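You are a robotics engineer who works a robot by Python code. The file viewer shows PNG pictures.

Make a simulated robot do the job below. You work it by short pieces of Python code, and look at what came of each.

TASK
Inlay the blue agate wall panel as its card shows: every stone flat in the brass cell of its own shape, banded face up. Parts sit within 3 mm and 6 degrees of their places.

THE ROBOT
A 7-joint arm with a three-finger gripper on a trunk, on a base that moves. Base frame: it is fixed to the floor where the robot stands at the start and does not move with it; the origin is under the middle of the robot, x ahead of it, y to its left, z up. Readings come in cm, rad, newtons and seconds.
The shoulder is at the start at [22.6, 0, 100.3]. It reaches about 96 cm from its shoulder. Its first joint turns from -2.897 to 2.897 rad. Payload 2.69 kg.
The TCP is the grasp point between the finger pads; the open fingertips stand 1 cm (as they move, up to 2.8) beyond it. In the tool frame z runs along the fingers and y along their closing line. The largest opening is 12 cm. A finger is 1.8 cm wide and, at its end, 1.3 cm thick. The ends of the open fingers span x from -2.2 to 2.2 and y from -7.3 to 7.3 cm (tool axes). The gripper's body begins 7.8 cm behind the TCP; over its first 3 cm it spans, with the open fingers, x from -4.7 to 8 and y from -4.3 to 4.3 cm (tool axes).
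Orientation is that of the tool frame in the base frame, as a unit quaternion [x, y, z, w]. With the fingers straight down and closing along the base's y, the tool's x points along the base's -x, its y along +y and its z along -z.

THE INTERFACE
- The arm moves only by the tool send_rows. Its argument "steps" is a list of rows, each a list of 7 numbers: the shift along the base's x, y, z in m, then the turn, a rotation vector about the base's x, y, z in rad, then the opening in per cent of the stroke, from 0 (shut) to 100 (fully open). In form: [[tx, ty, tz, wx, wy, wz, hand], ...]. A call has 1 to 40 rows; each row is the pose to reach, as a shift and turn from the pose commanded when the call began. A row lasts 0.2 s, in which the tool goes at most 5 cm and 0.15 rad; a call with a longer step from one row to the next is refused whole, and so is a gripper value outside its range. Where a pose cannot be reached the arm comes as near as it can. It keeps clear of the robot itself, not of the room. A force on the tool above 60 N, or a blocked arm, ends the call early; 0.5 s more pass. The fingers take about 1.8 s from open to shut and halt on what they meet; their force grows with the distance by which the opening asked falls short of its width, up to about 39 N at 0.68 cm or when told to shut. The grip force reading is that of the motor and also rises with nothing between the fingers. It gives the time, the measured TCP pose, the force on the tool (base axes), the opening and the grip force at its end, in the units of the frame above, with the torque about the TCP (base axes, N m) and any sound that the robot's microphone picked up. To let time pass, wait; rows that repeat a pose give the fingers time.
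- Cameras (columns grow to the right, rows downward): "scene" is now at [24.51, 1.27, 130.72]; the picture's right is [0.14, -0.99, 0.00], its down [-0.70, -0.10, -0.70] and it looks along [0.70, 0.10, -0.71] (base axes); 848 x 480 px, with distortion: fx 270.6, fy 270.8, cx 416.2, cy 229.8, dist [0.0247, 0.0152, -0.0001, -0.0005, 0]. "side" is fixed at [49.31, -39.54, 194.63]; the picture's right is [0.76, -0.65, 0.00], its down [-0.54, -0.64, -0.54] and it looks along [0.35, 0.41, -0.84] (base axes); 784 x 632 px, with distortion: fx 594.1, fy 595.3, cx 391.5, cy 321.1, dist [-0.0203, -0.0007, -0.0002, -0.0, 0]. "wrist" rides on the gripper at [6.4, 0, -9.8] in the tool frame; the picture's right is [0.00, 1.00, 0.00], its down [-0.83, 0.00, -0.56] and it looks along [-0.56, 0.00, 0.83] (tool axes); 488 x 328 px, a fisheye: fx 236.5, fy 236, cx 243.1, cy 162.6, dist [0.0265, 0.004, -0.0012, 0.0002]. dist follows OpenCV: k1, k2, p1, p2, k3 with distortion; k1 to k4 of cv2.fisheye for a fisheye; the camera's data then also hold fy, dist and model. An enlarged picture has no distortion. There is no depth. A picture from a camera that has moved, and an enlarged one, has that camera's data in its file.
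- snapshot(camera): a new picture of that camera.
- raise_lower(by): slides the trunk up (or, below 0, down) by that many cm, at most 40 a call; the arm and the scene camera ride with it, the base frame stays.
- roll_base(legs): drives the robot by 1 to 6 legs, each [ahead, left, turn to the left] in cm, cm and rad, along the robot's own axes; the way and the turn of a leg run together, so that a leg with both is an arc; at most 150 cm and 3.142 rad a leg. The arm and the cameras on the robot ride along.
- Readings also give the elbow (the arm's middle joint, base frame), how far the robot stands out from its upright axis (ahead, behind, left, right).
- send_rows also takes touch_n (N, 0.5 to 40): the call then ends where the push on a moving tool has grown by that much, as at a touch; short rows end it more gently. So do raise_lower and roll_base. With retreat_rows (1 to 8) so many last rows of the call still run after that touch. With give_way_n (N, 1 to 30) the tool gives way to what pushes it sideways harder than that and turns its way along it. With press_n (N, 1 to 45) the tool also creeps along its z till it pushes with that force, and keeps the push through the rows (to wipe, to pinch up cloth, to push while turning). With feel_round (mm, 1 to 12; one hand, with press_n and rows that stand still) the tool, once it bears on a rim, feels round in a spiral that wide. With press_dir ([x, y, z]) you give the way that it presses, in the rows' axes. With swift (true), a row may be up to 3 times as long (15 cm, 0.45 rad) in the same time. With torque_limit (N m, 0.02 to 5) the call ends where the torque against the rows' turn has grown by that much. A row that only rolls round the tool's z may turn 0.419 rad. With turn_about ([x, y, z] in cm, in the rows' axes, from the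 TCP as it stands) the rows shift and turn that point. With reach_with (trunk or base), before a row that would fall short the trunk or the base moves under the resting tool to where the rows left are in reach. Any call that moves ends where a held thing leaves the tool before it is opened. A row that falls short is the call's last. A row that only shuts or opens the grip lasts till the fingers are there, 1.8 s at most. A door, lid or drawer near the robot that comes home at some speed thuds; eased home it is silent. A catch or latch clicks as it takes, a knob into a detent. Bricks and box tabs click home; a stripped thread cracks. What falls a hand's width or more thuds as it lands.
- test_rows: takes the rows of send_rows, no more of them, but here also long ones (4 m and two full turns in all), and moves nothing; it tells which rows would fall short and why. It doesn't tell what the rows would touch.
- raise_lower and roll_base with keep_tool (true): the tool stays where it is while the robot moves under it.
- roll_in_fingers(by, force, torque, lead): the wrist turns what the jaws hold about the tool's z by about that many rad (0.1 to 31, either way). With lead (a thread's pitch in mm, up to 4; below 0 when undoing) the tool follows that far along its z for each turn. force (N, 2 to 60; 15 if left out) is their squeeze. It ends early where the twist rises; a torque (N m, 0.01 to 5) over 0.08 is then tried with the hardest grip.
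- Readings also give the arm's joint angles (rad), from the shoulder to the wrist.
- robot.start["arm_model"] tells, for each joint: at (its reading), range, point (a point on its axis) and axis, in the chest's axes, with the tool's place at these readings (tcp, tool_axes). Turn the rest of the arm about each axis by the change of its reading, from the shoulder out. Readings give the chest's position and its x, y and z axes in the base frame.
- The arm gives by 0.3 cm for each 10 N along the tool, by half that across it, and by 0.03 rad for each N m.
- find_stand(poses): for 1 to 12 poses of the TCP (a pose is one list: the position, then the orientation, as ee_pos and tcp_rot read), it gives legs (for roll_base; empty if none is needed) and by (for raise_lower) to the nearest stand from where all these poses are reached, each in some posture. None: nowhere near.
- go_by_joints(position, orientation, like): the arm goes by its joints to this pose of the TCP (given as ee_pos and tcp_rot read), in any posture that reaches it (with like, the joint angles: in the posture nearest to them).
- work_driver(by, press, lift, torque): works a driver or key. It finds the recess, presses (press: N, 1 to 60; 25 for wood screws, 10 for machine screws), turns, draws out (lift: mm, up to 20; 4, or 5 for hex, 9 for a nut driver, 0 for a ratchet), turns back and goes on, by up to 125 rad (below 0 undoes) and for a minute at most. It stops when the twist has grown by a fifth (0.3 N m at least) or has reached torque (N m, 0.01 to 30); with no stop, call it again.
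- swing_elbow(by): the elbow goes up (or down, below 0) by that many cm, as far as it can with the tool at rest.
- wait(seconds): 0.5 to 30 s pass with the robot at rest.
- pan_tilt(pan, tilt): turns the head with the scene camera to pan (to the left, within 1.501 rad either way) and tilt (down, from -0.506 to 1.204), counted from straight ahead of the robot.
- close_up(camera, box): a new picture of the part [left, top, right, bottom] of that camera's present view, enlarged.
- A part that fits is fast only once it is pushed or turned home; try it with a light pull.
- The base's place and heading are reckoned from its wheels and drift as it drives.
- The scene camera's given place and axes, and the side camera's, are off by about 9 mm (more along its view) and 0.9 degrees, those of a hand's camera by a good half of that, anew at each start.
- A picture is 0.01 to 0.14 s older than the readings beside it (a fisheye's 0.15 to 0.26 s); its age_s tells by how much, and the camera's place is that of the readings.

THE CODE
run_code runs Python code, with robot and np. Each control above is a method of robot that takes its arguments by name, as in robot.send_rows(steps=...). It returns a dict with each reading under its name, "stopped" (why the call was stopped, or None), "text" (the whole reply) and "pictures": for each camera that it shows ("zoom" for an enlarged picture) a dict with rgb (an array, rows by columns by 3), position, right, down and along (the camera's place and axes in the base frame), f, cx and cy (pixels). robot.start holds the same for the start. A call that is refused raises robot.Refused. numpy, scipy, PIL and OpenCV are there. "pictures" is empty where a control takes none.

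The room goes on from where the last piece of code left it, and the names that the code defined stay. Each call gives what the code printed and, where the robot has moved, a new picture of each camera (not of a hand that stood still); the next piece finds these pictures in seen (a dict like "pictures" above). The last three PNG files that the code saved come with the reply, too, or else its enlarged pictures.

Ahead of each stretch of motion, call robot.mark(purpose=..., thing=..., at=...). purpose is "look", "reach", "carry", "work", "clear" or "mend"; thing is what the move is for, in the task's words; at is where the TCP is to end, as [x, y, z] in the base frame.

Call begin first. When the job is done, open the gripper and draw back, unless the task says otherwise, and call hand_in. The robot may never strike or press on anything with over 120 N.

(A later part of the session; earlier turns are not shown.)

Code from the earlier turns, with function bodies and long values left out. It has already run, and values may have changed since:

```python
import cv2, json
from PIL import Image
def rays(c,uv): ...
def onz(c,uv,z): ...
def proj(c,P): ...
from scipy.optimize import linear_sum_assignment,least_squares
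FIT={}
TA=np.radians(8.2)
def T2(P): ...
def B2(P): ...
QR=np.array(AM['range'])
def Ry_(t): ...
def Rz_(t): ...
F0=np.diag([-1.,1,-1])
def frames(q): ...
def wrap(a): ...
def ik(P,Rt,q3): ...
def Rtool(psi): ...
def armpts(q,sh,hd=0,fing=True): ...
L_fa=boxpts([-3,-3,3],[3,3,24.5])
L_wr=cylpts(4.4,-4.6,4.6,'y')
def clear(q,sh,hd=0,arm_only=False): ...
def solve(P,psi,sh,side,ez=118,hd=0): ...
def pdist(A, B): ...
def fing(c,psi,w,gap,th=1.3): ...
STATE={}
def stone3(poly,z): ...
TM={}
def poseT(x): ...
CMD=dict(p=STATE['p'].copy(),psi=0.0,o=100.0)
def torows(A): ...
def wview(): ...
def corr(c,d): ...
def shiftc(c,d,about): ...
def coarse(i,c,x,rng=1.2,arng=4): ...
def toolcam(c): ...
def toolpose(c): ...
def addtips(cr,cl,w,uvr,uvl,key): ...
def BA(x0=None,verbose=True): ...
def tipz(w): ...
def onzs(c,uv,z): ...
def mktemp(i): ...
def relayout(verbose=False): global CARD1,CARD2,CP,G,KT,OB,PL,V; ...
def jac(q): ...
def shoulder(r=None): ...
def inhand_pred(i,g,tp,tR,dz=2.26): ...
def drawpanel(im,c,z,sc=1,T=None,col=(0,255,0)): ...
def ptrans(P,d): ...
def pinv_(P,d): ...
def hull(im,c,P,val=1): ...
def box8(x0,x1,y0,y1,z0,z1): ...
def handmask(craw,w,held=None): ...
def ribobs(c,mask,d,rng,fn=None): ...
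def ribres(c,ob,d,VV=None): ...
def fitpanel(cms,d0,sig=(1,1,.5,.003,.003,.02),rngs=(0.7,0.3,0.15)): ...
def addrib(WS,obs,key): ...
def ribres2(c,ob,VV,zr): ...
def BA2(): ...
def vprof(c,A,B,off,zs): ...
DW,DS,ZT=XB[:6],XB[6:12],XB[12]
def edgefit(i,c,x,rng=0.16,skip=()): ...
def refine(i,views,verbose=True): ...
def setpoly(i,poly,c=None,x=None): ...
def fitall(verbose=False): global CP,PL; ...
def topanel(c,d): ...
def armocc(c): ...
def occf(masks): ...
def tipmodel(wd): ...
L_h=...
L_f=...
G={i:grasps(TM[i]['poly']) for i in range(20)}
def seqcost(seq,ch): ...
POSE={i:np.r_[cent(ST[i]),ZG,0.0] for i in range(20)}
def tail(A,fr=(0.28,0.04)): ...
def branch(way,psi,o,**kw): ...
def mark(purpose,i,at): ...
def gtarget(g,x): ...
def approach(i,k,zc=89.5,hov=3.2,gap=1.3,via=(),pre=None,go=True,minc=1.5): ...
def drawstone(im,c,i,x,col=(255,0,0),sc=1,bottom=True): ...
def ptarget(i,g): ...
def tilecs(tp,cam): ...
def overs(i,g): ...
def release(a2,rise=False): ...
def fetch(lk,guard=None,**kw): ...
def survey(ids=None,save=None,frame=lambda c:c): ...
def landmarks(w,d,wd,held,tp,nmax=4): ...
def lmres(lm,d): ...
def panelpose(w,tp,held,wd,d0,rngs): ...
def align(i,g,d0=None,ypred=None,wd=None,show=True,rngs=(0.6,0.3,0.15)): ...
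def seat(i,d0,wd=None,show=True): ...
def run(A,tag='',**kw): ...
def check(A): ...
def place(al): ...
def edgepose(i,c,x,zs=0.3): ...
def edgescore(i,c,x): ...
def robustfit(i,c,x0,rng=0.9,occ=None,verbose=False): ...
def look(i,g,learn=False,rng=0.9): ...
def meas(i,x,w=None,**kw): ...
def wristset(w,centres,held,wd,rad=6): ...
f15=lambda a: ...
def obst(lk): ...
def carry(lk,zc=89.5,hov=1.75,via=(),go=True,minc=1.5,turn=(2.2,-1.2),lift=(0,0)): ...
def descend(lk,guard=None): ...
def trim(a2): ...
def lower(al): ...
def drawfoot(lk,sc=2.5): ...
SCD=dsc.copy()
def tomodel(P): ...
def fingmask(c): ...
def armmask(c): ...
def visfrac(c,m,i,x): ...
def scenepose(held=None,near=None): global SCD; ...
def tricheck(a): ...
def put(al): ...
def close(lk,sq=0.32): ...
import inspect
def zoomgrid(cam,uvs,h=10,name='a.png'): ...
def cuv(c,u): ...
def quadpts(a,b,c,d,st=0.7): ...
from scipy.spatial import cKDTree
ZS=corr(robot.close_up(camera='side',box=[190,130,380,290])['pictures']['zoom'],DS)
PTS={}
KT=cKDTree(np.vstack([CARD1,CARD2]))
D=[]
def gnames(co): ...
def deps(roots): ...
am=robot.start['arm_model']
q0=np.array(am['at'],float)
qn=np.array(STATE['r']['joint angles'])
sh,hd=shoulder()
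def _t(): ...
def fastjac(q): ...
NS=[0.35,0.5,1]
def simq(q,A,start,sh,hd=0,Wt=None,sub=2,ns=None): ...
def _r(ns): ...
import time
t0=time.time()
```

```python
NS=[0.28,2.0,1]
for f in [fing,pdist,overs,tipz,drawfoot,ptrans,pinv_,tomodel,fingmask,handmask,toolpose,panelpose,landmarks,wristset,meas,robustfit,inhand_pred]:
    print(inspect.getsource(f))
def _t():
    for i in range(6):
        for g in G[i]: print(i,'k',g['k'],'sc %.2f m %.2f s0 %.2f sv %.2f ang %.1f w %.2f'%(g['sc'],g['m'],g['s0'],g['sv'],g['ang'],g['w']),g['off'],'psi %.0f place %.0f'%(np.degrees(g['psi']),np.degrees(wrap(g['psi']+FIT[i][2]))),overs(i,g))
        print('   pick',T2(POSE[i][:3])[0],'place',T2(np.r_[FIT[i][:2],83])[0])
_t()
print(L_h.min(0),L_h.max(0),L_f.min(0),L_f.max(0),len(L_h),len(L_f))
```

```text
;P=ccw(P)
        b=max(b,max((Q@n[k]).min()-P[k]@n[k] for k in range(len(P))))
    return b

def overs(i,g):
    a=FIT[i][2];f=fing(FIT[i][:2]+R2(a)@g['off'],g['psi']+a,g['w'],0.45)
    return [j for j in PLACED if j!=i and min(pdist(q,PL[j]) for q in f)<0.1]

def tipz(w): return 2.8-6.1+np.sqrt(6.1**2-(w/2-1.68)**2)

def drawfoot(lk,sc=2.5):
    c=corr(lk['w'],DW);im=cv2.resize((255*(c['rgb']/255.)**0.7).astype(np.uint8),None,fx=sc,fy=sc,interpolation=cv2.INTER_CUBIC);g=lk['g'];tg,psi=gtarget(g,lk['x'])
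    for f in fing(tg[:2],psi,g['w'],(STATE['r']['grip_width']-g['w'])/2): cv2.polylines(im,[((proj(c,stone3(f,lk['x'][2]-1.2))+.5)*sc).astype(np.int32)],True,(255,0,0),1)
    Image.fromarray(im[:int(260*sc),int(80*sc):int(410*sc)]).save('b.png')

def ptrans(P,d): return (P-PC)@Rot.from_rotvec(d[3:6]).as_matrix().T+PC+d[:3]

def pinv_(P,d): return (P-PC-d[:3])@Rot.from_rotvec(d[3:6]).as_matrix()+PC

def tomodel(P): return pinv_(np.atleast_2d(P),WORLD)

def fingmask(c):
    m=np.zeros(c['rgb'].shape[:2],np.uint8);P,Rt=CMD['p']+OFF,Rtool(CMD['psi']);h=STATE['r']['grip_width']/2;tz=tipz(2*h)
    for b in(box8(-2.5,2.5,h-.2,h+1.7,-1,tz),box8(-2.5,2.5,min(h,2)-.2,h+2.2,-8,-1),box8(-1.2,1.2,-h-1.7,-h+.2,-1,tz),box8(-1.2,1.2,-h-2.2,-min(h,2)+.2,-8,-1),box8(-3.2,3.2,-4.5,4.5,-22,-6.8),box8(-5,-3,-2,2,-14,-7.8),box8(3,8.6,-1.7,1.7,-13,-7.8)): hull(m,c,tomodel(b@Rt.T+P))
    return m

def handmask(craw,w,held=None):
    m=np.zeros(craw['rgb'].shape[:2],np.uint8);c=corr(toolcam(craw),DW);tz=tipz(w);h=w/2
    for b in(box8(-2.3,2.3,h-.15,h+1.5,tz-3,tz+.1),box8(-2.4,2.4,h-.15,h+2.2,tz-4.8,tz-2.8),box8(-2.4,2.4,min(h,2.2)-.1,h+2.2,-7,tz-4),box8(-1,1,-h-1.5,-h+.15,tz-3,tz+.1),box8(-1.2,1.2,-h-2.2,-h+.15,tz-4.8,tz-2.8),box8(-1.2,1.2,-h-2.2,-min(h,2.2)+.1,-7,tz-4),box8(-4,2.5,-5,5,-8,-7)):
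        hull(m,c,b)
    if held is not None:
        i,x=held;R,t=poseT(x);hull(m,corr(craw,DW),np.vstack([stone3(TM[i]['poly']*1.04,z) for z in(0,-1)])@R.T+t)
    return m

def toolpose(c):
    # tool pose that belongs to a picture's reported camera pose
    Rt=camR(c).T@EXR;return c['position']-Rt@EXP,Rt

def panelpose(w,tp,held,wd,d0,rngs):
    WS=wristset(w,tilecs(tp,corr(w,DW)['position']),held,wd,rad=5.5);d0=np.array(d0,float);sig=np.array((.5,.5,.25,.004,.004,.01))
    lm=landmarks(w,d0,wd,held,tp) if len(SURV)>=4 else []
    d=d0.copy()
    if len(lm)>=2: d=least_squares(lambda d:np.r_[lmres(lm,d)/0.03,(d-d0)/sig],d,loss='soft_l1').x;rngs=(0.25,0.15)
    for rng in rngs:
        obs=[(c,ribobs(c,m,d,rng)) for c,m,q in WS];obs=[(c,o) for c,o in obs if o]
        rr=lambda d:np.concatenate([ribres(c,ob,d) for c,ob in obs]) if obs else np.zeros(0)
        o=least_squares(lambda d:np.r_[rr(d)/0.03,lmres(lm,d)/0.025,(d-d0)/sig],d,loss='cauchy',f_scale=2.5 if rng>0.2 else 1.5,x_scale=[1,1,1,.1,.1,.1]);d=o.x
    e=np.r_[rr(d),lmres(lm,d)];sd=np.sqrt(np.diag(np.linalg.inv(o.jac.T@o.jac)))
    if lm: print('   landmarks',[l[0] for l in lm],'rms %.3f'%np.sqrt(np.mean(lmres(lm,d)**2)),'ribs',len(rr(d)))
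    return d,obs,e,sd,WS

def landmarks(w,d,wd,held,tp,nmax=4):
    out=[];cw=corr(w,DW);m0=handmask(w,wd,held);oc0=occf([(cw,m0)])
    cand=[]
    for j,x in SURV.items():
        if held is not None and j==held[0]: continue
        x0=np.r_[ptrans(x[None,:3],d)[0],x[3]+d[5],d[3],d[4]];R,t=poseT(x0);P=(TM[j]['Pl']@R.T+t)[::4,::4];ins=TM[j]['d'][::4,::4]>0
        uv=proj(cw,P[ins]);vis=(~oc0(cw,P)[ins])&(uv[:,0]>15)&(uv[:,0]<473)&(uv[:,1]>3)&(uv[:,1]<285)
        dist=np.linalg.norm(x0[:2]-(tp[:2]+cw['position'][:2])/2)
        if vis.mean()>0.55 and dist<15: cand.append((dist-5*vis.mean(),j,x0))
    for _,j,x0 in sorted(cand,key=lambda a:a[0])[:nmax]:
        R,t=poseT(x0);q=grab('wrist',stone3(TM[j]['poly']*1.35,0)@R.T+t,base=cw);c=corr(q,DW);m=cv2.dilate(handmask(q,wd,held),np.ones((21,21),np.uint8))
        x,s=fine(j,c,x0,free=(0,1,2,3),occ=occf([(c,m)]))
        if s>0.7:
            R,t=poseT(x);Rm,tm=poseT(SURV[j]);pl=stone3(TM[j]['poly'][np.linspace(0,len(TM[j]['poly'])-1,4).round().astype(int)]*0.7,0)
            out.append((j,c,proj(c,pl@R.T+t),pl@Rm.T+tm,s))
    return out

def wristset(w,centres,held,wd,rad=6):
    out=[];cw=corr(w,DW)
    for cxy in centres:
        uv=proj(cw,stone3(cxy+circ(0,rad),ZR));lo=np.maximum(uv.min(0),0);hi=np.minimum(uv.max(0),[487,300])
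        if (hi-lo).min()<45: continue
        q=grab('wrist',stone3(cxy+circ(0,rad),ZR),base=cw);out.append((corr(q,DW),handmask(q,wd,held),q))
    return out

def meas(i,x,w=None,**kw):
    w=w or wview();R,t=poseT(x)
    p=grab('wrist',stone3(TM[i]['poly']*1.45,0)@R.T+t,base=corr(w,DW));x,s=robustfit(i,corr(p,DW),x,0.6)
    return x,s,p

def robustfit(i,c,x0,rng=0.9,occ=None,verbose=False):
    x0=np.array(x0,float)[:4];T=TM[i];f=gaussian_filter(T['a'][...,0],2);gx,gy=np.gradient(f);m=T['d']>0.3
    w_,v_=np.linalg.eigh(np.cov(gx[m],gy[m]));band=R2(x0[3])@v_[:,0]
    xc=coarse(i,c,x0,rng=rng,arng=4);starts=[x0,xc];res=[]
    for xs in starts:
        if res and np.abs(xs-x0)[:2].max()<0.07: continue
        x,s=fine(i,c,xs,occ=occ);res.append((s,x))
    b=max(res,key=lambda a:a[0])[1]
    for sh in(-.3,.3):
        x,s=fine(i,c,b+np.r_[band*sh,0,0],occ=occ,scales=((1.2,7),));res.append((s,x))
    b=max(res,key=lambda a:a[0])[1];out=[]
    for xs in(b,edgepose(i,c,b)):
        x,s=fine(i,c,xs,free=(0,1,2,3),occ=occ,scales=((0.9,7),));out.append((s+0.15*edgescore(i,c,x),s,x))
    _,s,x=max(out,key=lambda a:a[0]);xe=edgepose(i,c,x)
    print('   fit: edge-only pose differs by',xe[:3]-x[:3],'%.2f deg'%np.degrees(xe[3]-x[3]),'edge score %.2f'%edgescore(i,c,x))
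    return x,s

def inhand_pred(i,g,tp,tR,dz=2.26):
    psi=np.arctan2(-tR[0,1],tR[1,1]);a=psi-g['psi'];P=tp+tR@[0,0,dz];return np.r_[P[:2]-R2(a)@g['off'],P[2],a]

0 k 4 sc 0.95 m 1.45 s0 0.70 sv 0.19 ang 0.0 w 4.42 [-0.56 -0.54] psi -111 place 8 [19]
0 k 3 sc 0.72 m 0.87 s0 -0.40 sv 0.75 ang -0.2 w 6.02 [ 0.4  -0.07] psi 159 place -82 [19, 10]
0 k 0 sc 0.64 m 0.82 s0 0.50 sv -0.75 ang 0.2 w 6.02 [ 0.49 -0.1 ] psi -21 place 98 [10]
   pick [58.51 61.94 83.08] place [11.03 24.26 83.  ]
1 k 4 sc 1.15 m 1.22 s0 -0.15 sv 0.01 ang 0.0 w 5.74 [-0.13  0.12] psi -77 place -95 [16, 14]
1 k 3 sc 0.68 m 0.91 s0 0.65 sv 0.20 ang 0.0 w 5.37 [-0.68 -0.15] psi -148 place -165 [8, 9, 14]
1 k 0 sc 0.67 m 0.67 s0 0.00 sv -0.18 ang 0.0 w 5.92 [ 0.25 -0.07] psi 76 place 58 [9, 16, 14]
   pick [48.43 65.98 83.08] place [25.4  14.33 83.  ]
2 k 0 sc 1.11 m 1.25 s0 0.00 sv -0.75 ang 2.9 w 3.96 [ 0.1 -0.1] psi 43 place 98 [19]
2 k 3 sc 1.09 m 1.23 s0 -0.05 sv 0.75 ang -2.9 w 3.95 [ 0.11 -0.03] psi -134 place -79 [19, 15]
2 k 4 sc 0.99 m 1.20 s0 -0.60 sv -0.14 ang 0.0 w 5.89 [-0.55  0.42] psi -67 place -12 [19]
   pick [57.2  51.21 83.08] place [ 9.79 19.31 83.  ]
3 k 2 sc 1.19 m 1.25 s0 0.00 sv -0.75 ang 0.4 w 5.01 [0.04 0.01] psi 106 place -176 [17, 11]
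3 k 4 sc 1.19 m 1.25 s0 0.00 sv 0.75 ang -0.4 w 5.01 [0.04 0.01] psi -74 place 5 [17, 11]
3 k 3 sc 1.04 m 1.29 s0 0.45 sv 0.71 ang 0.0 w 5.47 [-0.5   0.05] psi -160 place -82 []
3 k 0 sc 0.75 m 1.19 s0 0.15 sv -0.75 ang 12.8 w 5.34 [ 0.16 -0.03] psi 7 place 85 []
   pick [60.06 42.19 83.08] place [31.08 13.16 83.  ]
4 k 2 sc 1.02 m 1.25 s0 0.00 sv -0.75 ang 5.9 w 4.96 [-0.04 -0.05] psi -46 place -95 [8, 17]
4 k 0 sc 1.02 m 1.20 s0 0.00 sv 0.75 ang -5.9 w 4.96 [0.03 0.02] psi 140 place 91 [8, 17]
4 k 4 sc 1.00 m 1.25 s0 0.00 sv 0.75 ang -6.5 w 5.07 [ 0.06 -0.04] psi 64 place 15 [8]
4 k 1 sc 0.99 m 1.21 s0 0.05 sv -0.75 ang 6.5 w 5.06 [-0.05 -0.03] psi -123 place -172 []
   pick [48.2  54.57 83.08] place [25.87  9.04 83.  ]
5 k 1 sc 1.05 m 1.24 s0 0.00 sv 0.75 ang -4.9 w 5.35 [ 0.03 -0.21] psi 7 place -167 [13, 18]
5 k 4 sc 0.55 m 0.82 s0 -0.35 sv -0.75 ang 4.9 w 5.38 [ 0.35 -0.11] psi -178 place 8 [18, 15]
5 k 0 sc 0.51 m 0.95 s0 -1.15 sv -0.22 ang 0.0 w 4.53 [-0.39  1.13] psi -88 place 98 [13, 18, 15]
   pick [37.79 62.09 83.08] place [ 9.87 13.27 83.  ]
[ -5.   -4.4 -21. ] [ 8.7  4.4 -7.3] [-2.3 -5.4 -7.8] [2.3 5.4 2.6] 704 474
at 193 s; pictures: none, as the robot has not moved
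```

```python
def band(P,psi,sh,hd,side=-1):
    out=[]
    for q3 in np.arange(0.7,2.3,0.1):
        so=ik(Rz_(-hd)@(P-sh),Rtool(psi-hd),side*q3)
        if so is None: continue
        q=so[0]
        if q[1]<1.9 and abs(q[5])<1.75: out.append(q)
    return out
def _t():
    for xs in(-4,-6,-8,-10):
        for ys in(36,40,44,48,52):
            sh=B2([xs,ys,103.7])[0];hd=TA;row=[]
            for i in range(6):
                P=np.r_[POSE[i][:2],85.4];b=band(P,0,sh,hd);c=[clear(q,sh,hd,True)[0] for q in b]
                Pp=np.r_[FIT[i][:2],86.3];bp=band(Pp,0,sh,hd)
                row.append(('%d: q4 %.2f c %.1f..%.1f'%(i,b[0][3],min(c),max(c)) if b else '%d: none'%i)+(' p%.2f/%.2f'%(bp[0][3],bp[0][0]) if bp else ' pnone'))
            print(xs,ys,' | '.join(row))
_t()
```

```text
-4 36 0: q4 0.90 c 3.9..6.1 p2.78/2.14 | 1: q4 1.35 c 6.8..8.0 p2.26/1.77 | 2: q4 1.21 c 8.9..13.0 p2.70/2.24 | 3: q4 1.13 c 5.4..7.6 p2.09/1.61 | 4: q4 1.58 c 10.7..12.0 p2.14/1.80 | 5: q4 1.83 c 5.2..5.6 p2.56/2.35
-4 40 0: q4 1.01 c 4.1..6.0 p2.70/2.17 | 1: q4 1.44 c 6.6..7.6 p2.18/1.80 | 2: q4 1.25 c 9.7..12.5 pnone | 3: q4 1.15 c 6.1..8.2 p2.01/1.65 | 4: q4 1.63 c 10.9..11.5 p2.05/1.82 | 5: q4 1.90 c 4.6..5.1 p2.46/2.34
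-4 44 0: q4 1.09 c 3.8..4.9 pnone | 1: q4 1.52 c 6.0..6.5 p2.09/1.83 | 2: q4 1.29 c 9.9..11.7 p2.51/2.35 | 3: q4 1.15 c 7.0..8.9 p1.92/1.67 | 4: q4 1.67 c 9.9..10.7 p1.94/1.83 | 5: q4 1.96 c 3.7..4.4 p2.35/2.33
-4 48 0: q4 1.15 c 2.8..3.6 p2.52/2.30 | 1: q4 1.58 c 5.0..5.5 p1.99/1.84 | 2: q4 1.30 c 8.1..10.3 p2.41/2.34 | 3: q4 1.13 c 8.0..9.7 p1.82/1.68 | 4: q4 1.70 c 8.7..9.6 p1.83/1.82 | 5: q4 2.02 c 2.6..3.4 p2.23/2.31
-4 52 0: q4 1.19 c 1.3..2.2 p2.42/2.29 | 1: q4 1.63 c 3.8..4.3 p1.88/1.84 | 2: q4 1.31 c 6.5..8.8 p2.30/2.32 | 3: q4 1.10 c 7.4..9.7 p1.71/1.68 | 4: q4 1.71 c 7.4..8.4 p1.71/1.81 | 5: q4 2.05 c 1.4..2.3 p2.11/2.28
-6 36 0: q4 0.73 c 0.8..3.1 p2.73/2.00 | 1: q4 1.26 c 5.3..6.4 p2.21/1.71 | 2: q4 1.09 c 10.4..12.2 p2.67/2.14 | 3: q4 1.00 c 6.4..8.6 p2.03/1.56 | 4: q4 1.50 c 10.8..11.3 p2.09/1.74 | 5: q4 1.76 c 3.9..4.8 p2.53/2.26
-6 40 0: q4 0.86 c 1.4..3.5 p2.66/2.06 | 1: q4 1.35 c 5.2..6.1 p2.13/1.75 | 2: q4 1.14 c 10.7..11.7 p2.58/2.26 | 3: q4 1.02 c 7.1..9.2 p1.95/1.59 | 4: q4 1.55 c 10.1..10.7 p2.00/1.76 | 5: q4 1.84 c 3.7..4.3 p2.43/2.26
-6 44 0: q4 0.96 c 1.4..2.9 p2.58/2.20 | 1: q4 1.43 c 4.6..5.6 p2.04/1.77 | 2: q4 1.18 c 9.7..10.6 p2.48/2.27 | 3: q4 1.02 c 8.0..9.8 p1.86/1.62 | 4: q4 1.59 c 9.1..9.8 p1.90/1.77 | 5: q4 1.90 c 2.9..3.6 p2.32/2.26
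-6 48 0: q4 1.03 c 0.7..2.0 p2.49/2.21 | 1: q4 1.50 c 3.8..4.8 p1.94/1.78 | 2: q4 1.20 c 8.1..9.2 p2.38/2.26 | 3: q4 1.00 c 8.9..9.9 p1.76/1.63 | 4: q4 1.62 c 8.0..8.8 p1.78/1.77 | 5: q4 1.95 c 1.9..2.7 p2.21/2.24
-6 52 0: q4 1.07 c 0.1..0.8 p2.39/2.22 | 1: q4 1.55 c 2.7..3.8 p1.83/1.78 | 2: q4 1.20 c 6.4..7.5 p2.27/2.25 | 3: q4 0.97 c 6.9..8.1 p1.65/1.63 | 4: q4 1.63 c 6.7..7.5 p1.66/1.75 | 5: q4 1.99 c 0.9..1.7 p2.09/2.22
-8 36 0: q4 0.49 c 0.1..0.2 p2.68/1.89 | 1: q4 1.16 c 3.6..4.7 p2.16/1.65 | 2: q4 0.96 c 9.3..11.2 pnone | 3: q4 0.85 c 7.5..9.5 p1.97/1.51 | 4: q4 1.41 c 9.5..10.4 p2.04/1.68 | 5: q4 1.69 c 3.0..3.9 p2.50/2.18
-8 40 0: q4 0.68 c 0.1..0.5 pnone | 1: q4 1.26 c 3.5..4.6 p2.08/1.69 | 2: q4 1.01 c 8.8..10.4 p2.54/2.17 | 3: q4 0.87 c 8.2..9.9 p1.89/1.54 | 4: q4 1.46 c 8.7..9.7 p1.95/1.71 | 5: q4 1.77 c 2.5..3.4 p2.40/2.19
-8 44 0: q4 0.80 c 0.2..0.4 p2.54/2.11 | 1: q4 1.34 c 3.1..4.1 p1.99/1.71 | 2: q4 1.05 c 7.8..9.0 p2.45/2.19 | 3: q4 0.87 c 8.3..9.7 p1.80/1.56 | 4: q4 1.50 c 8.3..8.9 p1.85/1.72 | 5: q4 1.83 c 2.1..2.7 p2.29/2.19
-8 48 0: q4 0.88 c 0.2..0.4 p2.45/2.14 | 1: q4 1.41 c 2.3..3.4 p1.89/1.73 | 2: q4 1.07 c 6.8..7.5 p2.35/2.19 | 3: q4 0.85 c 6.4..8.2 p1.70/1.57 | 4: q4 1.53 c 7.2..7.8 p1.73/1.71 | 5: q4 1.88 c 1.4..1.9 p2.18/2.18
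-8 52 0: q4 0.93 c 0.1..0.3 p2.35/2.15 | 1: q4 1.46 c 1.4..2.5 p1.78/1.73 | 2: q4 1.08 c 4.9..5.6 p2.24/2.19 | 3: q4 0.81 c 4.1..5.5 p1.59/1.57 | 4: q4 1.54 c 5.9..6.7 p1.61/1.70 | 5: q4 1.92 c 0.5..1.2 p2.06/2.16
-10 36 0: none p2.64/1.81 | 1: q4 1.05 c 1.8..2.8 p2.10/1.59 | 2: q4 0.80 c 6.4..8.6 p2.58/2.04 | 3: q4 0.65 c 7.7..9.6 p1.91/1.45 | 4: q4 1.31 c 8.6..9.4 p1.98/1.63 | 5: q4 1.62 c 2.2..3.0 p2.46/2.10
-10 40 0: q4 0.35 c 0.0..0.3 p2.57/1.97 | 1: q4 1.16 c 1.8..2.9 p2.02/1.63 | 2: q4 0.87 c 6.4..7.8 p2.50/2.08 | 3: q4 0.67 c 6.4..9.1 p1.83/1.49 | 4: q4 1.37 c 7.8..8.7 p1.89/1.65 | 5: q4 1.70 c 1.6..2.5 p2.36/2.12
-10 44 0: q4 0.58 c 0.1..0.3 p2.50/2.03 | 1: q4 1.24 c 1.5..2.6 p1.94/1.66 | 2: q4 0.91 c 5.7..6.7 p2.41/2.11 | 3: q4 0.68 c 4.9..7.2 p1.74/1.51 | 4: q4 1.41 c 7.0..7.9 p1.79/1.66 | 5: q4 1.76 c 1.2..1.9 p2.26/2.13
-10 48 0: q4 0.69 c 0.1..0.3 p2.41/2.06 | 1: q4 1.31 c 1.0..2.0 p1.84/1.67 | 2: q4 0.93 c 4.3..5.2 p2.31/2.13 | 3: q4 0.65 c 3.0..4.7 p1.64/1.52 | 4: q4 1.44 c 5.8..6.9 p1.68/1.66 | 5: q4 1.81 c 0.7..1.3 p2.15/2.12
-10 52 0: q4 0.77 c 0.1..0.3 p2.32/2.08 | 1: q4 1.37 c 0.5..1.2 p1.73/1.67 | 2: q4 0.94 c 2.4..3.6 p2.21/2.13 | 3: q4 0.59 c 0.4..1.8 p1.53/1.51 | 4: q4 1.45 c 4.5..5.7 p1.55/1.64 | 5: q4 1.84 c 0.3..0.5 p2.03/2.10
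at 193 s; pictures: none, as the robot has not moved
```

```python
def probe(P,psi,n=10):
    A=np.array([[*(CMD['p']+(P-CMD['p'])*t),CMD['psi']+(psi-CMD['psi'])*t,CMD['o']] for t in np.arange(1,n+1)/n])
    return robot.test_rows(steps=[[float(x) for x in a] for a in torows(A)])['text']
def _t():
    sh,hd=shoulder()
    for dx,dy in[(15,20),(15,22),(15,24),(15,26),(14,27),(14,31),(14,35),(12,33),(10,33),(17,22),(17,24),(20,20),(19,22)]:
        P=sh+[dx,dy,86.3-103.7];q=solve(P,1.5,sh,1,ez=108)
        print(dx,dy,None if q is None else q,probe(P,1.5)[:330])
_t()
sd=corr(robot.snapshot(camera='side')['pictures']['side'],DS)
print('caster',onz(sd,np.array([[232,610.]]),8)[0]-[17.36,-6.97,0])
z=robot.close_up(camera='side',box=[40,300,360,632])['pictures']['zoom'];ZF=corr(z,DS);Image.fromarray((255*(z['rgb']/255.)**0.7).astype(np.uint8)).save('a.png')
```

```text
15 20 [-2.25  1.68  1.35  2.61  1.33  1.59  1.27] would fall short: row 10 (row 10: joint 4 at its end (1 is at the shoulder); short by 2.0 cm and 0.122 rad; the last pose is in reach with the trunk moved by -5.0 cm; with reach_with the robot looks for a place from which the rows are in reach)
15 22 [-2.3   1.81  1.4   2.56  1.3   1.47  1.37] would fall short: row 10 (row 10: the arm would meet the robot's body; short by 1.8 cm and 0.105 rad; another posture of the arm reaches the last pose; with reach_with the robot looks for a place from which the rows are in reach)
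15 24 [-2.3   1.74  1.4   2.51  1.33  1.53  1.41] would fall short: row 9, 10 (row 9: the arm would meet the robot's body; short by 1.0 cm and 0.07 rad; another posture of the arm reaches the last pose; with reach_with the robot looks for a place from which the rows are in reach)
15 26 [-2.3   1.7   1.4   2.46  1.36  1.58  1.46] would fall short: row 9, 10 (row 9: the arm would meet the robot's body; short by 1.0 cm and 0.07 rad; another posture of the arm reaches the last pose; with reach_with the robot looks for a place from which the rows are in reach)
14 27 [-2.36  1.84  1.45  2.45  1.31  1.44  1.55] would fall short: row 9, 10 (row 9: the arm would meet the robot's body; short by 1.9 cm and 0.122 rad; another posture of the arm reaches the last pose; with reach_with the robot looks for a place from which the rows are in reach)
14 31 [-2.34  1.75  1.45  2.34  1.36  1.53  1.63] would fall short: row 9, 10 (row 9: the arm would meet the robot's body; short by 2.1 cm and 0.122 rad; another posture of the arm reaches the last pose; with reach_with the robot looks for a place from which the rows are in reach)
14 35 [-2.33  1.8   1.5   2.22  1.35  1.49  1.74] would fall short: row 8, 9, 10 (row 8: the arm would meet the robot's body; short by 0.9 cm and 0.052 rad; another posture of the arm reaches the last pose; with reach_with the robot looks for a place from which the rows are in reach)
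12 33 [-2.39  1.73  1.45  2.31  1.37  1.55  1.72] would fall short: row 8, 9, 10 (row 8: the arm would meet the robot's body; short by 2.2 cm and 0.122 rad; another posture of the arm reaches the last pose; with reach_with the robot looks for a place from which the rows are in reach)
10 33 [-2.46  1.74  1.45  2.33  1.37  1.54  1.77] would fall short: row 7, 8, 9, 10 (row 7: the arm would meet the robot's body; short by 0.9 cm and 0.052 rad; another posture of the arm reaches the last pose; with reach_with the robot looks for a place from which the rows are in reach)
17 22 [-2.21  1.76  1.4   2.53  1.32  1.51  1.31] every row is in reach
17 24 [-2.22  1.71  1.4   2.48  1.35  1.56  1.37] would fall short: row 10 (row 10: the arm would meet the robot's body; short by 0.9 cm and 0.07 rad; another posture of the arm reaches the last pose; with reach_with the robot looks for a place from which the rows are in reach)
20 20 [-2.07  1.74  1.4   2.51  1.33  1.53  1.19] every row is in reach
19 22 [-2.13  1.72  1.4   2.49  1.34  1.55  1.27] every row is in reach
caster [11.95 12.82  8.  ]
at 193 s; pictures: scene, wrist, side, a.png
```

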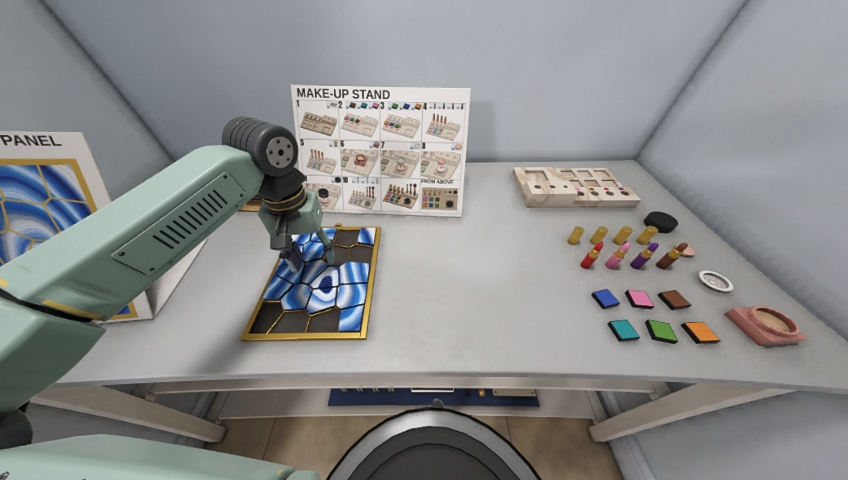

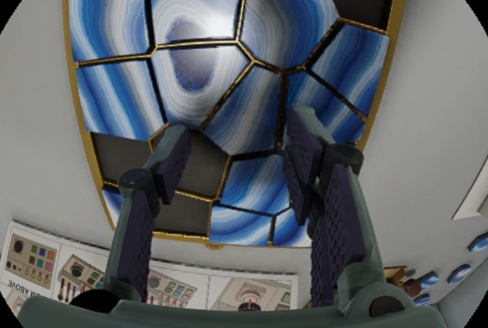

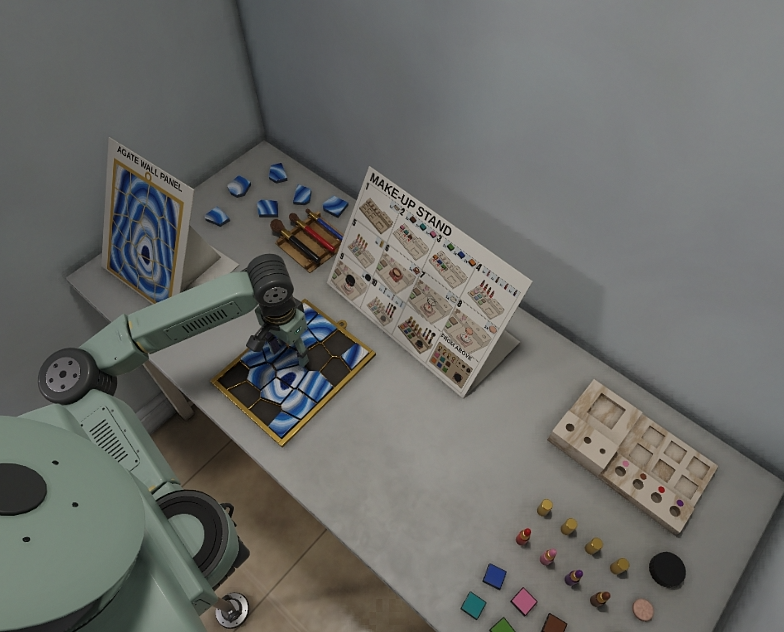

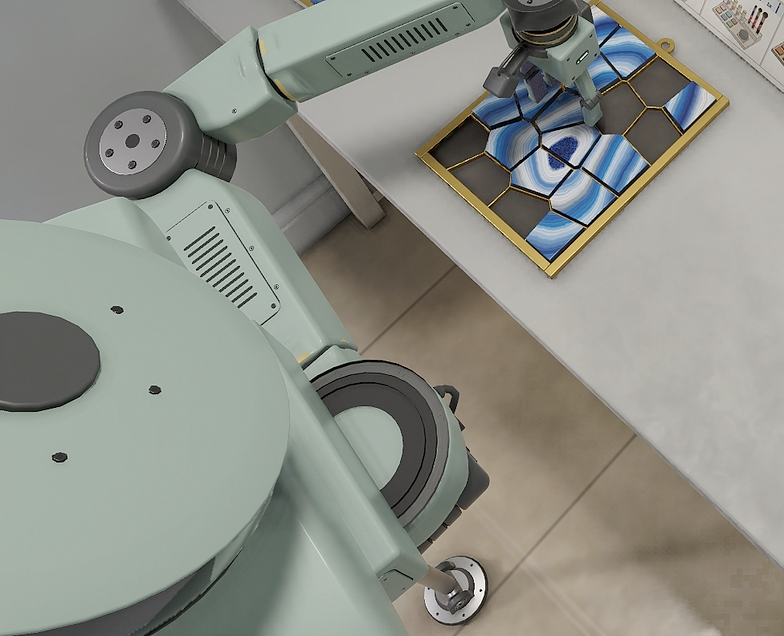

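```python
print('skirting',T2(onz(ZF,np.array([[305,255.],[352,217.]]),0)),'leg foot',T2(onz(ZF,np.array([[370,229.],[384,215.]]),0)))
z=robot.close_up(camera='side',box=[170,530,290,632])['pictures']['zoom'];Image.fromarray((255*(z['rgb']/255.)**0.7).astype(np.uint8)).save('a.png')
z=robot.close_up(camera='scene',box=[130,330,700,480])['pictures']['zoom'];ZU=topanel(z,SCD);Image.fromarray((255*(z['rgb']/255.)**0.6).astype(np.uint8)).save('b.png')
print(robot.start['text'][:3000])
```

```text
skirting [[-6.76 74.56  0.  ]
 [ 3.57 74.11  0.  ]] leg foot [[ 4.26 69.68  0.  ]
 [ 7.75 69.94  0.  ]]
clock: 0.0
ee_pos: [44.75, -22.58, 103.47]
tcp_rot: [0.0, 1.0, 0.0, 0.0]
force: [0.9, -0.4, -1.0]
wrist_torque: [0.01, 0.03, 0.01]
grip_width: 11.99
grasp_force: 0.0
joint angles: [-0.557, 2.143, 1.023, 2.119, 0.805, 1.663, 1.377]
elbow: [49.35, 12.78, 121.56]
trunk travel left (down, up): [-58.0, 3.4]
robot x, y, heading: [-0.2, 0.19, -0.003]
stands out: [56.3, 30.6, 30.6, 30.7]
chest position: [12.63, -0.14, 100.32]
chest axes: [[1.0, 0.0, 0.0], [0.0, 1.0, 0.0], [0.0, 0.0, 1.0]]
head pan, tilt: [0.141, 0.791]
at 193 s; pictures: a.png, b.png
```

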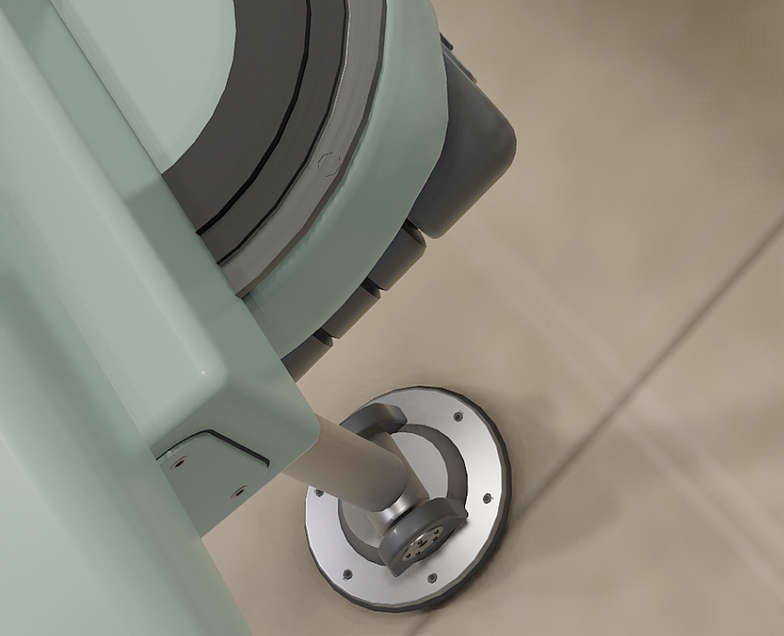

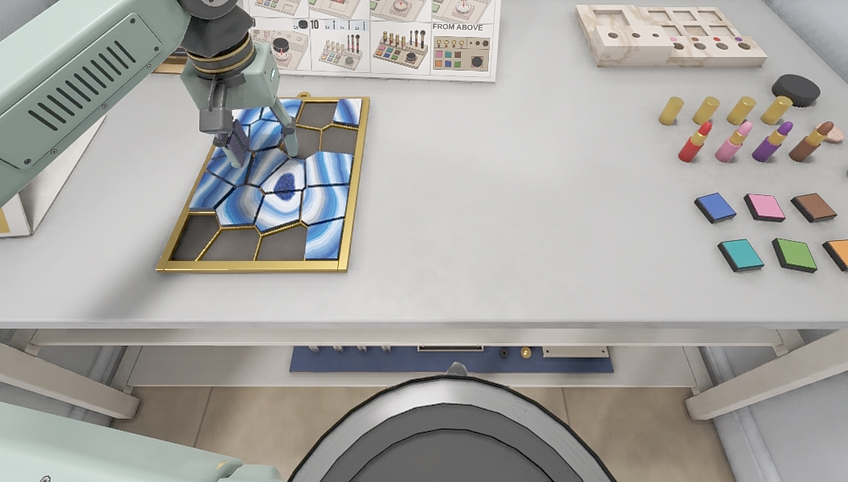

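```python
za=robot.close_up(camera='side',box=[200,20,330,160])['pictures']['zoom'];zb=robot.close_up(camera='scene',box=[60,40,260,180])['pictures']['zoom']
def _st(im):
    g=cv2.GaussianBlur(im.astype(np.float32),(0,0),1.5);lo,hi=np.percentile(g,[1,90]);return np.clip((g-lo)/(hi-lo)*255,0,255).astype(np.uint8)
Image.fromarray(_st(za['rgb'])).save('a.png');Image.fromarray(_st(zb['rgb'])).save('b.png')
```

```text
at 193 s; pictures: a.png, b.png
```

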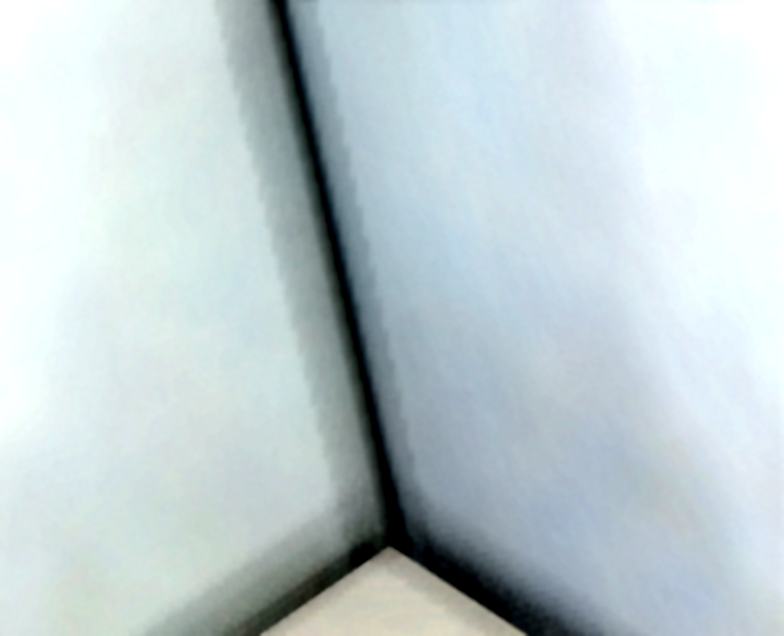

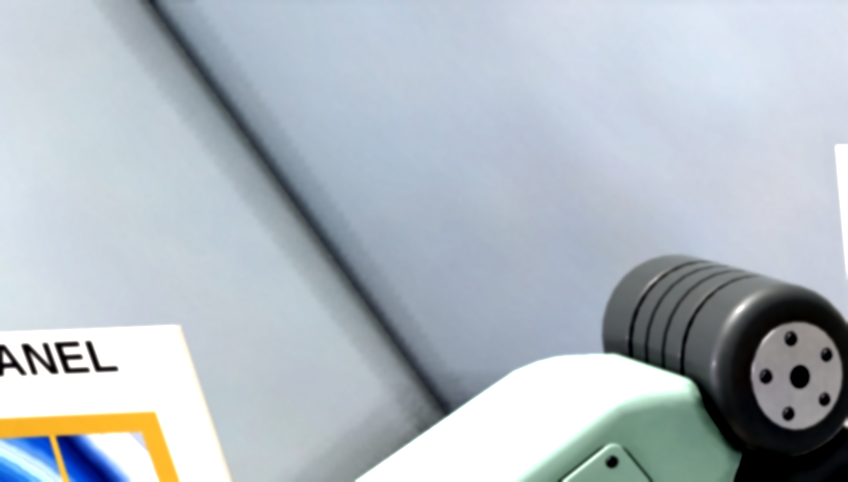

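```python
def _t():
    L=[]
    for c,pts in((corr(za,DS),[(275,0),(391,520)]),(topanel(zb,SCD),[(150,0),(447,412)])):
        im=cv2.GaussianBlur(c['rgb'].astype(np.float32).mean(2),(0,0),1.5);uv=[]
        for t in np.linspace(0.03,0.9,25):
            u=np.array(pts[0])*(1-t)+np.array(pts[1])*t;v=int(u[1]);xs=np.arange(int(u[0])-12,int(u[0])+13);w=np.maximum(0,im[v,xs].min()+4-im[v,xs]);uv.append([(xs*w).sum()/w.sum(),v])
        d=rays(c,np.array(uv));b=np.arctan2(d[:,1],d[:,0]);print(np.degrees(b).round(2),np.degrees(b).mean())
        L.append((c['position'][:2],b[-8:].mean()))
        v=PTS['corner'][:2]-c['position'][:2];print('table corner bearing',np.degrees(np.arctan2(v[1],v[0])))
    Am=np.array([[np.sin(b),-np.cos(b)] for p,b in L]);x=np.linalg.solve(Am,[Am[k]@L[k][0] for k in range(2)]);print(x,T2(np.r_[x,0]))
    print('wrist housing',L_wr.min(0),L_wr.max(0),'fa',L_fa.min(0),L_fa.max(0))
    for z in np.arange(-21,-7,2): m=(L_h[:,2]>=z)&(L_h[:,2]<z+2);print(z,L_h[m].min(0)[:2],L_h[m].max(0)[:2])
_t()
```

```text
[64.06 64.07 64.05 64.04 64.05 64.04 64.04 64.05 64.03 64.03 64.04 64.04 64.02 64.04 64.04 64.02 64.03 64.03 64.01 64.03 64.02 64.01 64.03 64.02 64.01] 64.0345424594107
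table corner bearing 64.28305913484695
[53.28 53.27 53.27 53.27 53.27 53.26 53.25 53.25 53.25 53.25 53.25 53.24 53.22 53.23 53.23 53.22 53.22 53.22 53.2  53.21 53.21 53.19 53.21 53.2  53.18] 53.232428531158504
table corner bearing 53.25892533206607
[110.87  85.85] [[67.54 77.01  0.  ]]
wrist housing [-4.4 -4.6 -4.4] [4.4 4.6 4.4] fa [-3. -3.  3.] [ 3.   3.  24.5]
-21 [-4.4 -4.4] [4.4 4.4]
-19 [-4.4 -4.4] [4.4 4.4]
-17 [-4.4 -4.4] [4.4 4.4]
-15 [-5.  -4.4] [8.7 4.4]
-13 [-5.  -4.4] [8.7 4.4]
-11 [-5.  -4.3] [8.7 4.3]
-9 [-5.  -4.3] [8.7 4.3]
at 193 s; pictures: none, as the robot has not moved
```

```python
def clear(q,sh,hd=0,arm_only=False):
    parts=armpts(q,sh,hd)
    A=tomodel(np.vstack(parts[:5] if arm_only else parts));At=T2(A)
    return KT.query(A)[0].min(),min(67.3-At[:,0].max(),76.8-At[:,1].max())
def sph(c,r,n=300):
    k=np.arange(n)+.5;z=1-2*k/n;a=k*2.39996;return c+r*np.c_[np.sqrt(1-z*z)*np.cos(a),np.sqrt(1-z*z)*np.sin(a),z]
def _tray():
    FL,FR=PTS['trayFL'].copy(),PTS['trayFR'].copy();u=(FL-FR);u[2]=0;u/=np.linalg.norm(u);v=np.array([u[1],-u[0],0])
    BL=onz(ZS,np.array([[534,338.]]),82.2)[0];BLt=onz(ZS,np.array([[531,327.]]),83.3)[0];print('BL',BL,BLt,(BL-FL)@v,(BLt-FL)@v,(BL-FL)@u)
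    Ln=max((BL-FL)@v,(BLt-FL)@v);o=[]
    for z in(82.2,83,83.8):
        a,b=np.r_[FL[:2],z],np.r_[FR[:2],z];o.append(quadpts(a,b,b+v*Ln,a+v*Ln,0.4))
    for n,r,ln in(('big',1.75,15.3),('mid',1.15,15),('small',0.65,15)):
        c=PTS[n];o+= [sph(c+u*t,r) for t in(-0.5,0,0.35*r)]+[sph(c-u*t,0.8,60) for t in np.arange(1.5,ln,0.6)]
    return np.vstack(o)
TRAY=_tray()
def boxpts(x0,x1,y0,y1,z0,z1,st=0.3):
    g_=np.meshgrid(*[np.linspace(a,b,int((b-a)/st)+2) for a,b in((x0,x1),(y0,y1),(z0,z1))]);return np.c_[g_[0].ravel(),g_[1].ravel(),g_[2].ravel()]
def fingpts(w):
    h=w/2;tz=tipz(w)
    return np.vstack([boxpts(-2.25,2.25,h,h+1.4,tz-3,tz),boxpts(-2.4,2.4,h,h+2.2,tz-6,tz-2.8,.5),boxpts(-.95,.95,-h-1.4,-h,tz-3,tz),boxpts(-1.2,1.2,-h-2.2,-h,tz-6,tz-2.8,.5)])
def stonepts(j):
    P=TM[j]['poly'];E=np.vstack([np.linspace(a,b,25) for a,b in zip(P,np.roll(P,-1,0))]+[P*f for f in(.3,.6,.8)]);R,t=poseT(POSE[j][:4]);return np.vstack([stone3(E,z) for z in(0,-.5)])@R.T+t
def _t():
    sh=B2([-4.5,40,103.7])[0];hd=TA-0.05;tr=cKDTree(TRAY)
    for i in range(6):
        for g in G[i]:
            tg,psi=gtarget(g,POSE[i]);Pf=fingpts(g['w']+1.3)@Rtool(psi).T+tg;nb={j:round(cKDTree(stonepts(j)).query(Pf)[0].min(),1) for j in range(6) if j!=i}
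            b=band(tg,psi,sh,hd);b=[q for q in b if abs(q[2])<1.85];q=b[len(b)//2];c=np.array([clear(q_,sh,hd) for q_ in b])
            tp,pp=ptarget(i,g);shp=sh if i in(1,3,4) else B2([-9.5,43,103.7])[0];bp=band(tp,pp,shp,hd);qp=bp[len(bp)//2] if bp else np.zeros(7)
            print(i,'k',g['k'],'sc %.2f psi %.0f tray %.1f'%(g['sc'],np.degrees(psi),tr.query(Pf)[0].min()),{j:float(v) for j,v in nb.items() if v<2.5},'card %.1f..%.1f wall %.1f'%(c[:,0].min(),c[:,0].max(),c[:,1].min()),'q7 %.2f -> %.2f'%(q[6],qp[6]),'place q1 %.2f q4 %.2f'%(qp[0],qp[3]),'card %.1f'%clear(qp,shp,hd)[0])
_t()
im=cv2.resize(ZS['rgb'],None,fx=1.3,fy=1.3)
for u_ in proj(ZS,TRAY[::7]): cv2.circle(im,tuple((u_*1.3+.5).astype(int)),1,(0,255,0),-1)
Image.fromarray(im).save('a.png')
```

```text
BL [103.93  50.56  82.2 ] [103.82  50.55  83.3 ] 14.026183384029736 13.917369593221945 -1.0318291897937133
0 k 4 sc 0.95 psi -111 tray 13.5 {} card 4.8..6.2 wall 3.0 q7 -0.22 -> -2.64 place q1 1.97 q4 2.51 card 16.1
0 k 3 sc 0.72 psi 159 tray 10.9 {2: 1.7} card 3.6..5.0 wall -0.0 q7 1.31 -> -1.06 place q1 1.99 q4 2.54 card 13.3
0 k 0 sc 0.64 psi -21 tray 11.0 {} card 3.5..5.0 wall 1.9 q7 -1.83 -> 2.09 place q1 1.98 q4 2.55 card 16.6
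1 k 4 sc 1.15 psi -77 tray 15.2 {} card 6.2..7.2 wall 1.9 q7 -0.49 -> -0.99 place q1 1.77 q4 2.18 card 10.5
1 k 3 sc 0.68 psi -148 tray 11.0 {} card 6.2..7.1 wall 5.0 q7 0.76 -> 0.24 place q1 1.79 q4 2.19 card 12.2
1 k 0 sc 0.67 psi 76 tray 15.5 {} card 6.3..7.3 wall 5.0 q7 3.11 -> 2.62 place q1 1.76 q4 2.17 card 10.9
2 k 0 sc 1.11 psi 43 tray 4.4 {3: 2.4, 4: 2.2} card 10.1..12.5 wall 3.6 q7 -2.96 -> 1.90 place q1 2.08 q4 2.45 card 22.0
2 k 3 sc 1.09 psi -134 tray 3.4 {3: 1.8} card 10.1..12.5 wall 2.1 q7 0.13 -> -1.29 place q1 2.08 q4 2.45 card 18.6
2 k 4 sc 0.99 psi -67 tray 2.4 {4: 2.2} card 10.2..12.3 wall 4.2 q7 -1.02 -> -2.47 place q1 2.11 q4 2.46 card 20.7
3 k 2 sc 1.19 psi 106 tray 0.1 {} card 6.4..7.7 wall 1.0 q7 2.02 -> 0.42 place q1 1.61 q4 2.00 card 6.8
3 k 4 sc 1.19 psi -74 tray 0.1 {} card 6.4..7.9 wall 1.0 q7 -1.13 -> -2.73 place q1 1.61 q4 2.00 card 7.6
3 k 3 sc 1.04 psi -160 tray 2.6 {2: 1.7} card 6.5..8.1 wall -1.1 q7 0.40 -> -1.24 place q1 1.62 q4 2.00 card 5.1
3 k 0 sc 0.75 psi 7 tray 2.7 {2: 1.8} card 6.4..7.9 wall 0.9 q7 -2.54 -> 2.14 place q1 1.61 q4 2.00 card 4.9
4 k 2 sc 1.02 psi -46 tray 1.3 {} card 10.6..11.3 wall 13.0 q7 -1.13 -> -1.13 place q1 1.78 q4 2.04 card 9.7
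4 k 0 sc 1.02 psi 140 tray 0.6 {} card 10.7..11.3 wall 12.1 q7 1.91 -> 1.91 place q1 1.78 q4 2.04 card 9.9
4 k 4 sc 1.00 psi 64 tray 3.8 {2: 1.9} card 10.7..11.3 wall 12.9 q7 -3.04 -> -3.04 place q1 1.78 q4 2.04 card 13.0
4 k 1 sc 0.99 psi -123 tray 2.1 {2: 2.0} card 10.6..11.3 wall 12.2 q7 0.21 -> 0.21 place q1 1.78 q4 2.04 card 11.0
5 k 1 sc 1.05 psi 7 tray 8.8 {} card 3.1..3.1 wall 9.5 q7 -1.70 -> 0.04 place q1 2.13 q4 2.30 card 25.0
5 k 4 sc 0.55 psi -178 tray 8.1 {} card 4.5..5.0 wall 9.4 q7 1.52 -> -3.03 place q1 2.14 q4 2.31 card 26.6
5 k 0 sc 0.51 psi -88 tray 11.2 {} card 2.8..2.8 wall 4.7 q7 -0.02 -> 1.67 place q1 2.11 q4 2.26 card 25.4
at 193 s; pictures: a.png
```

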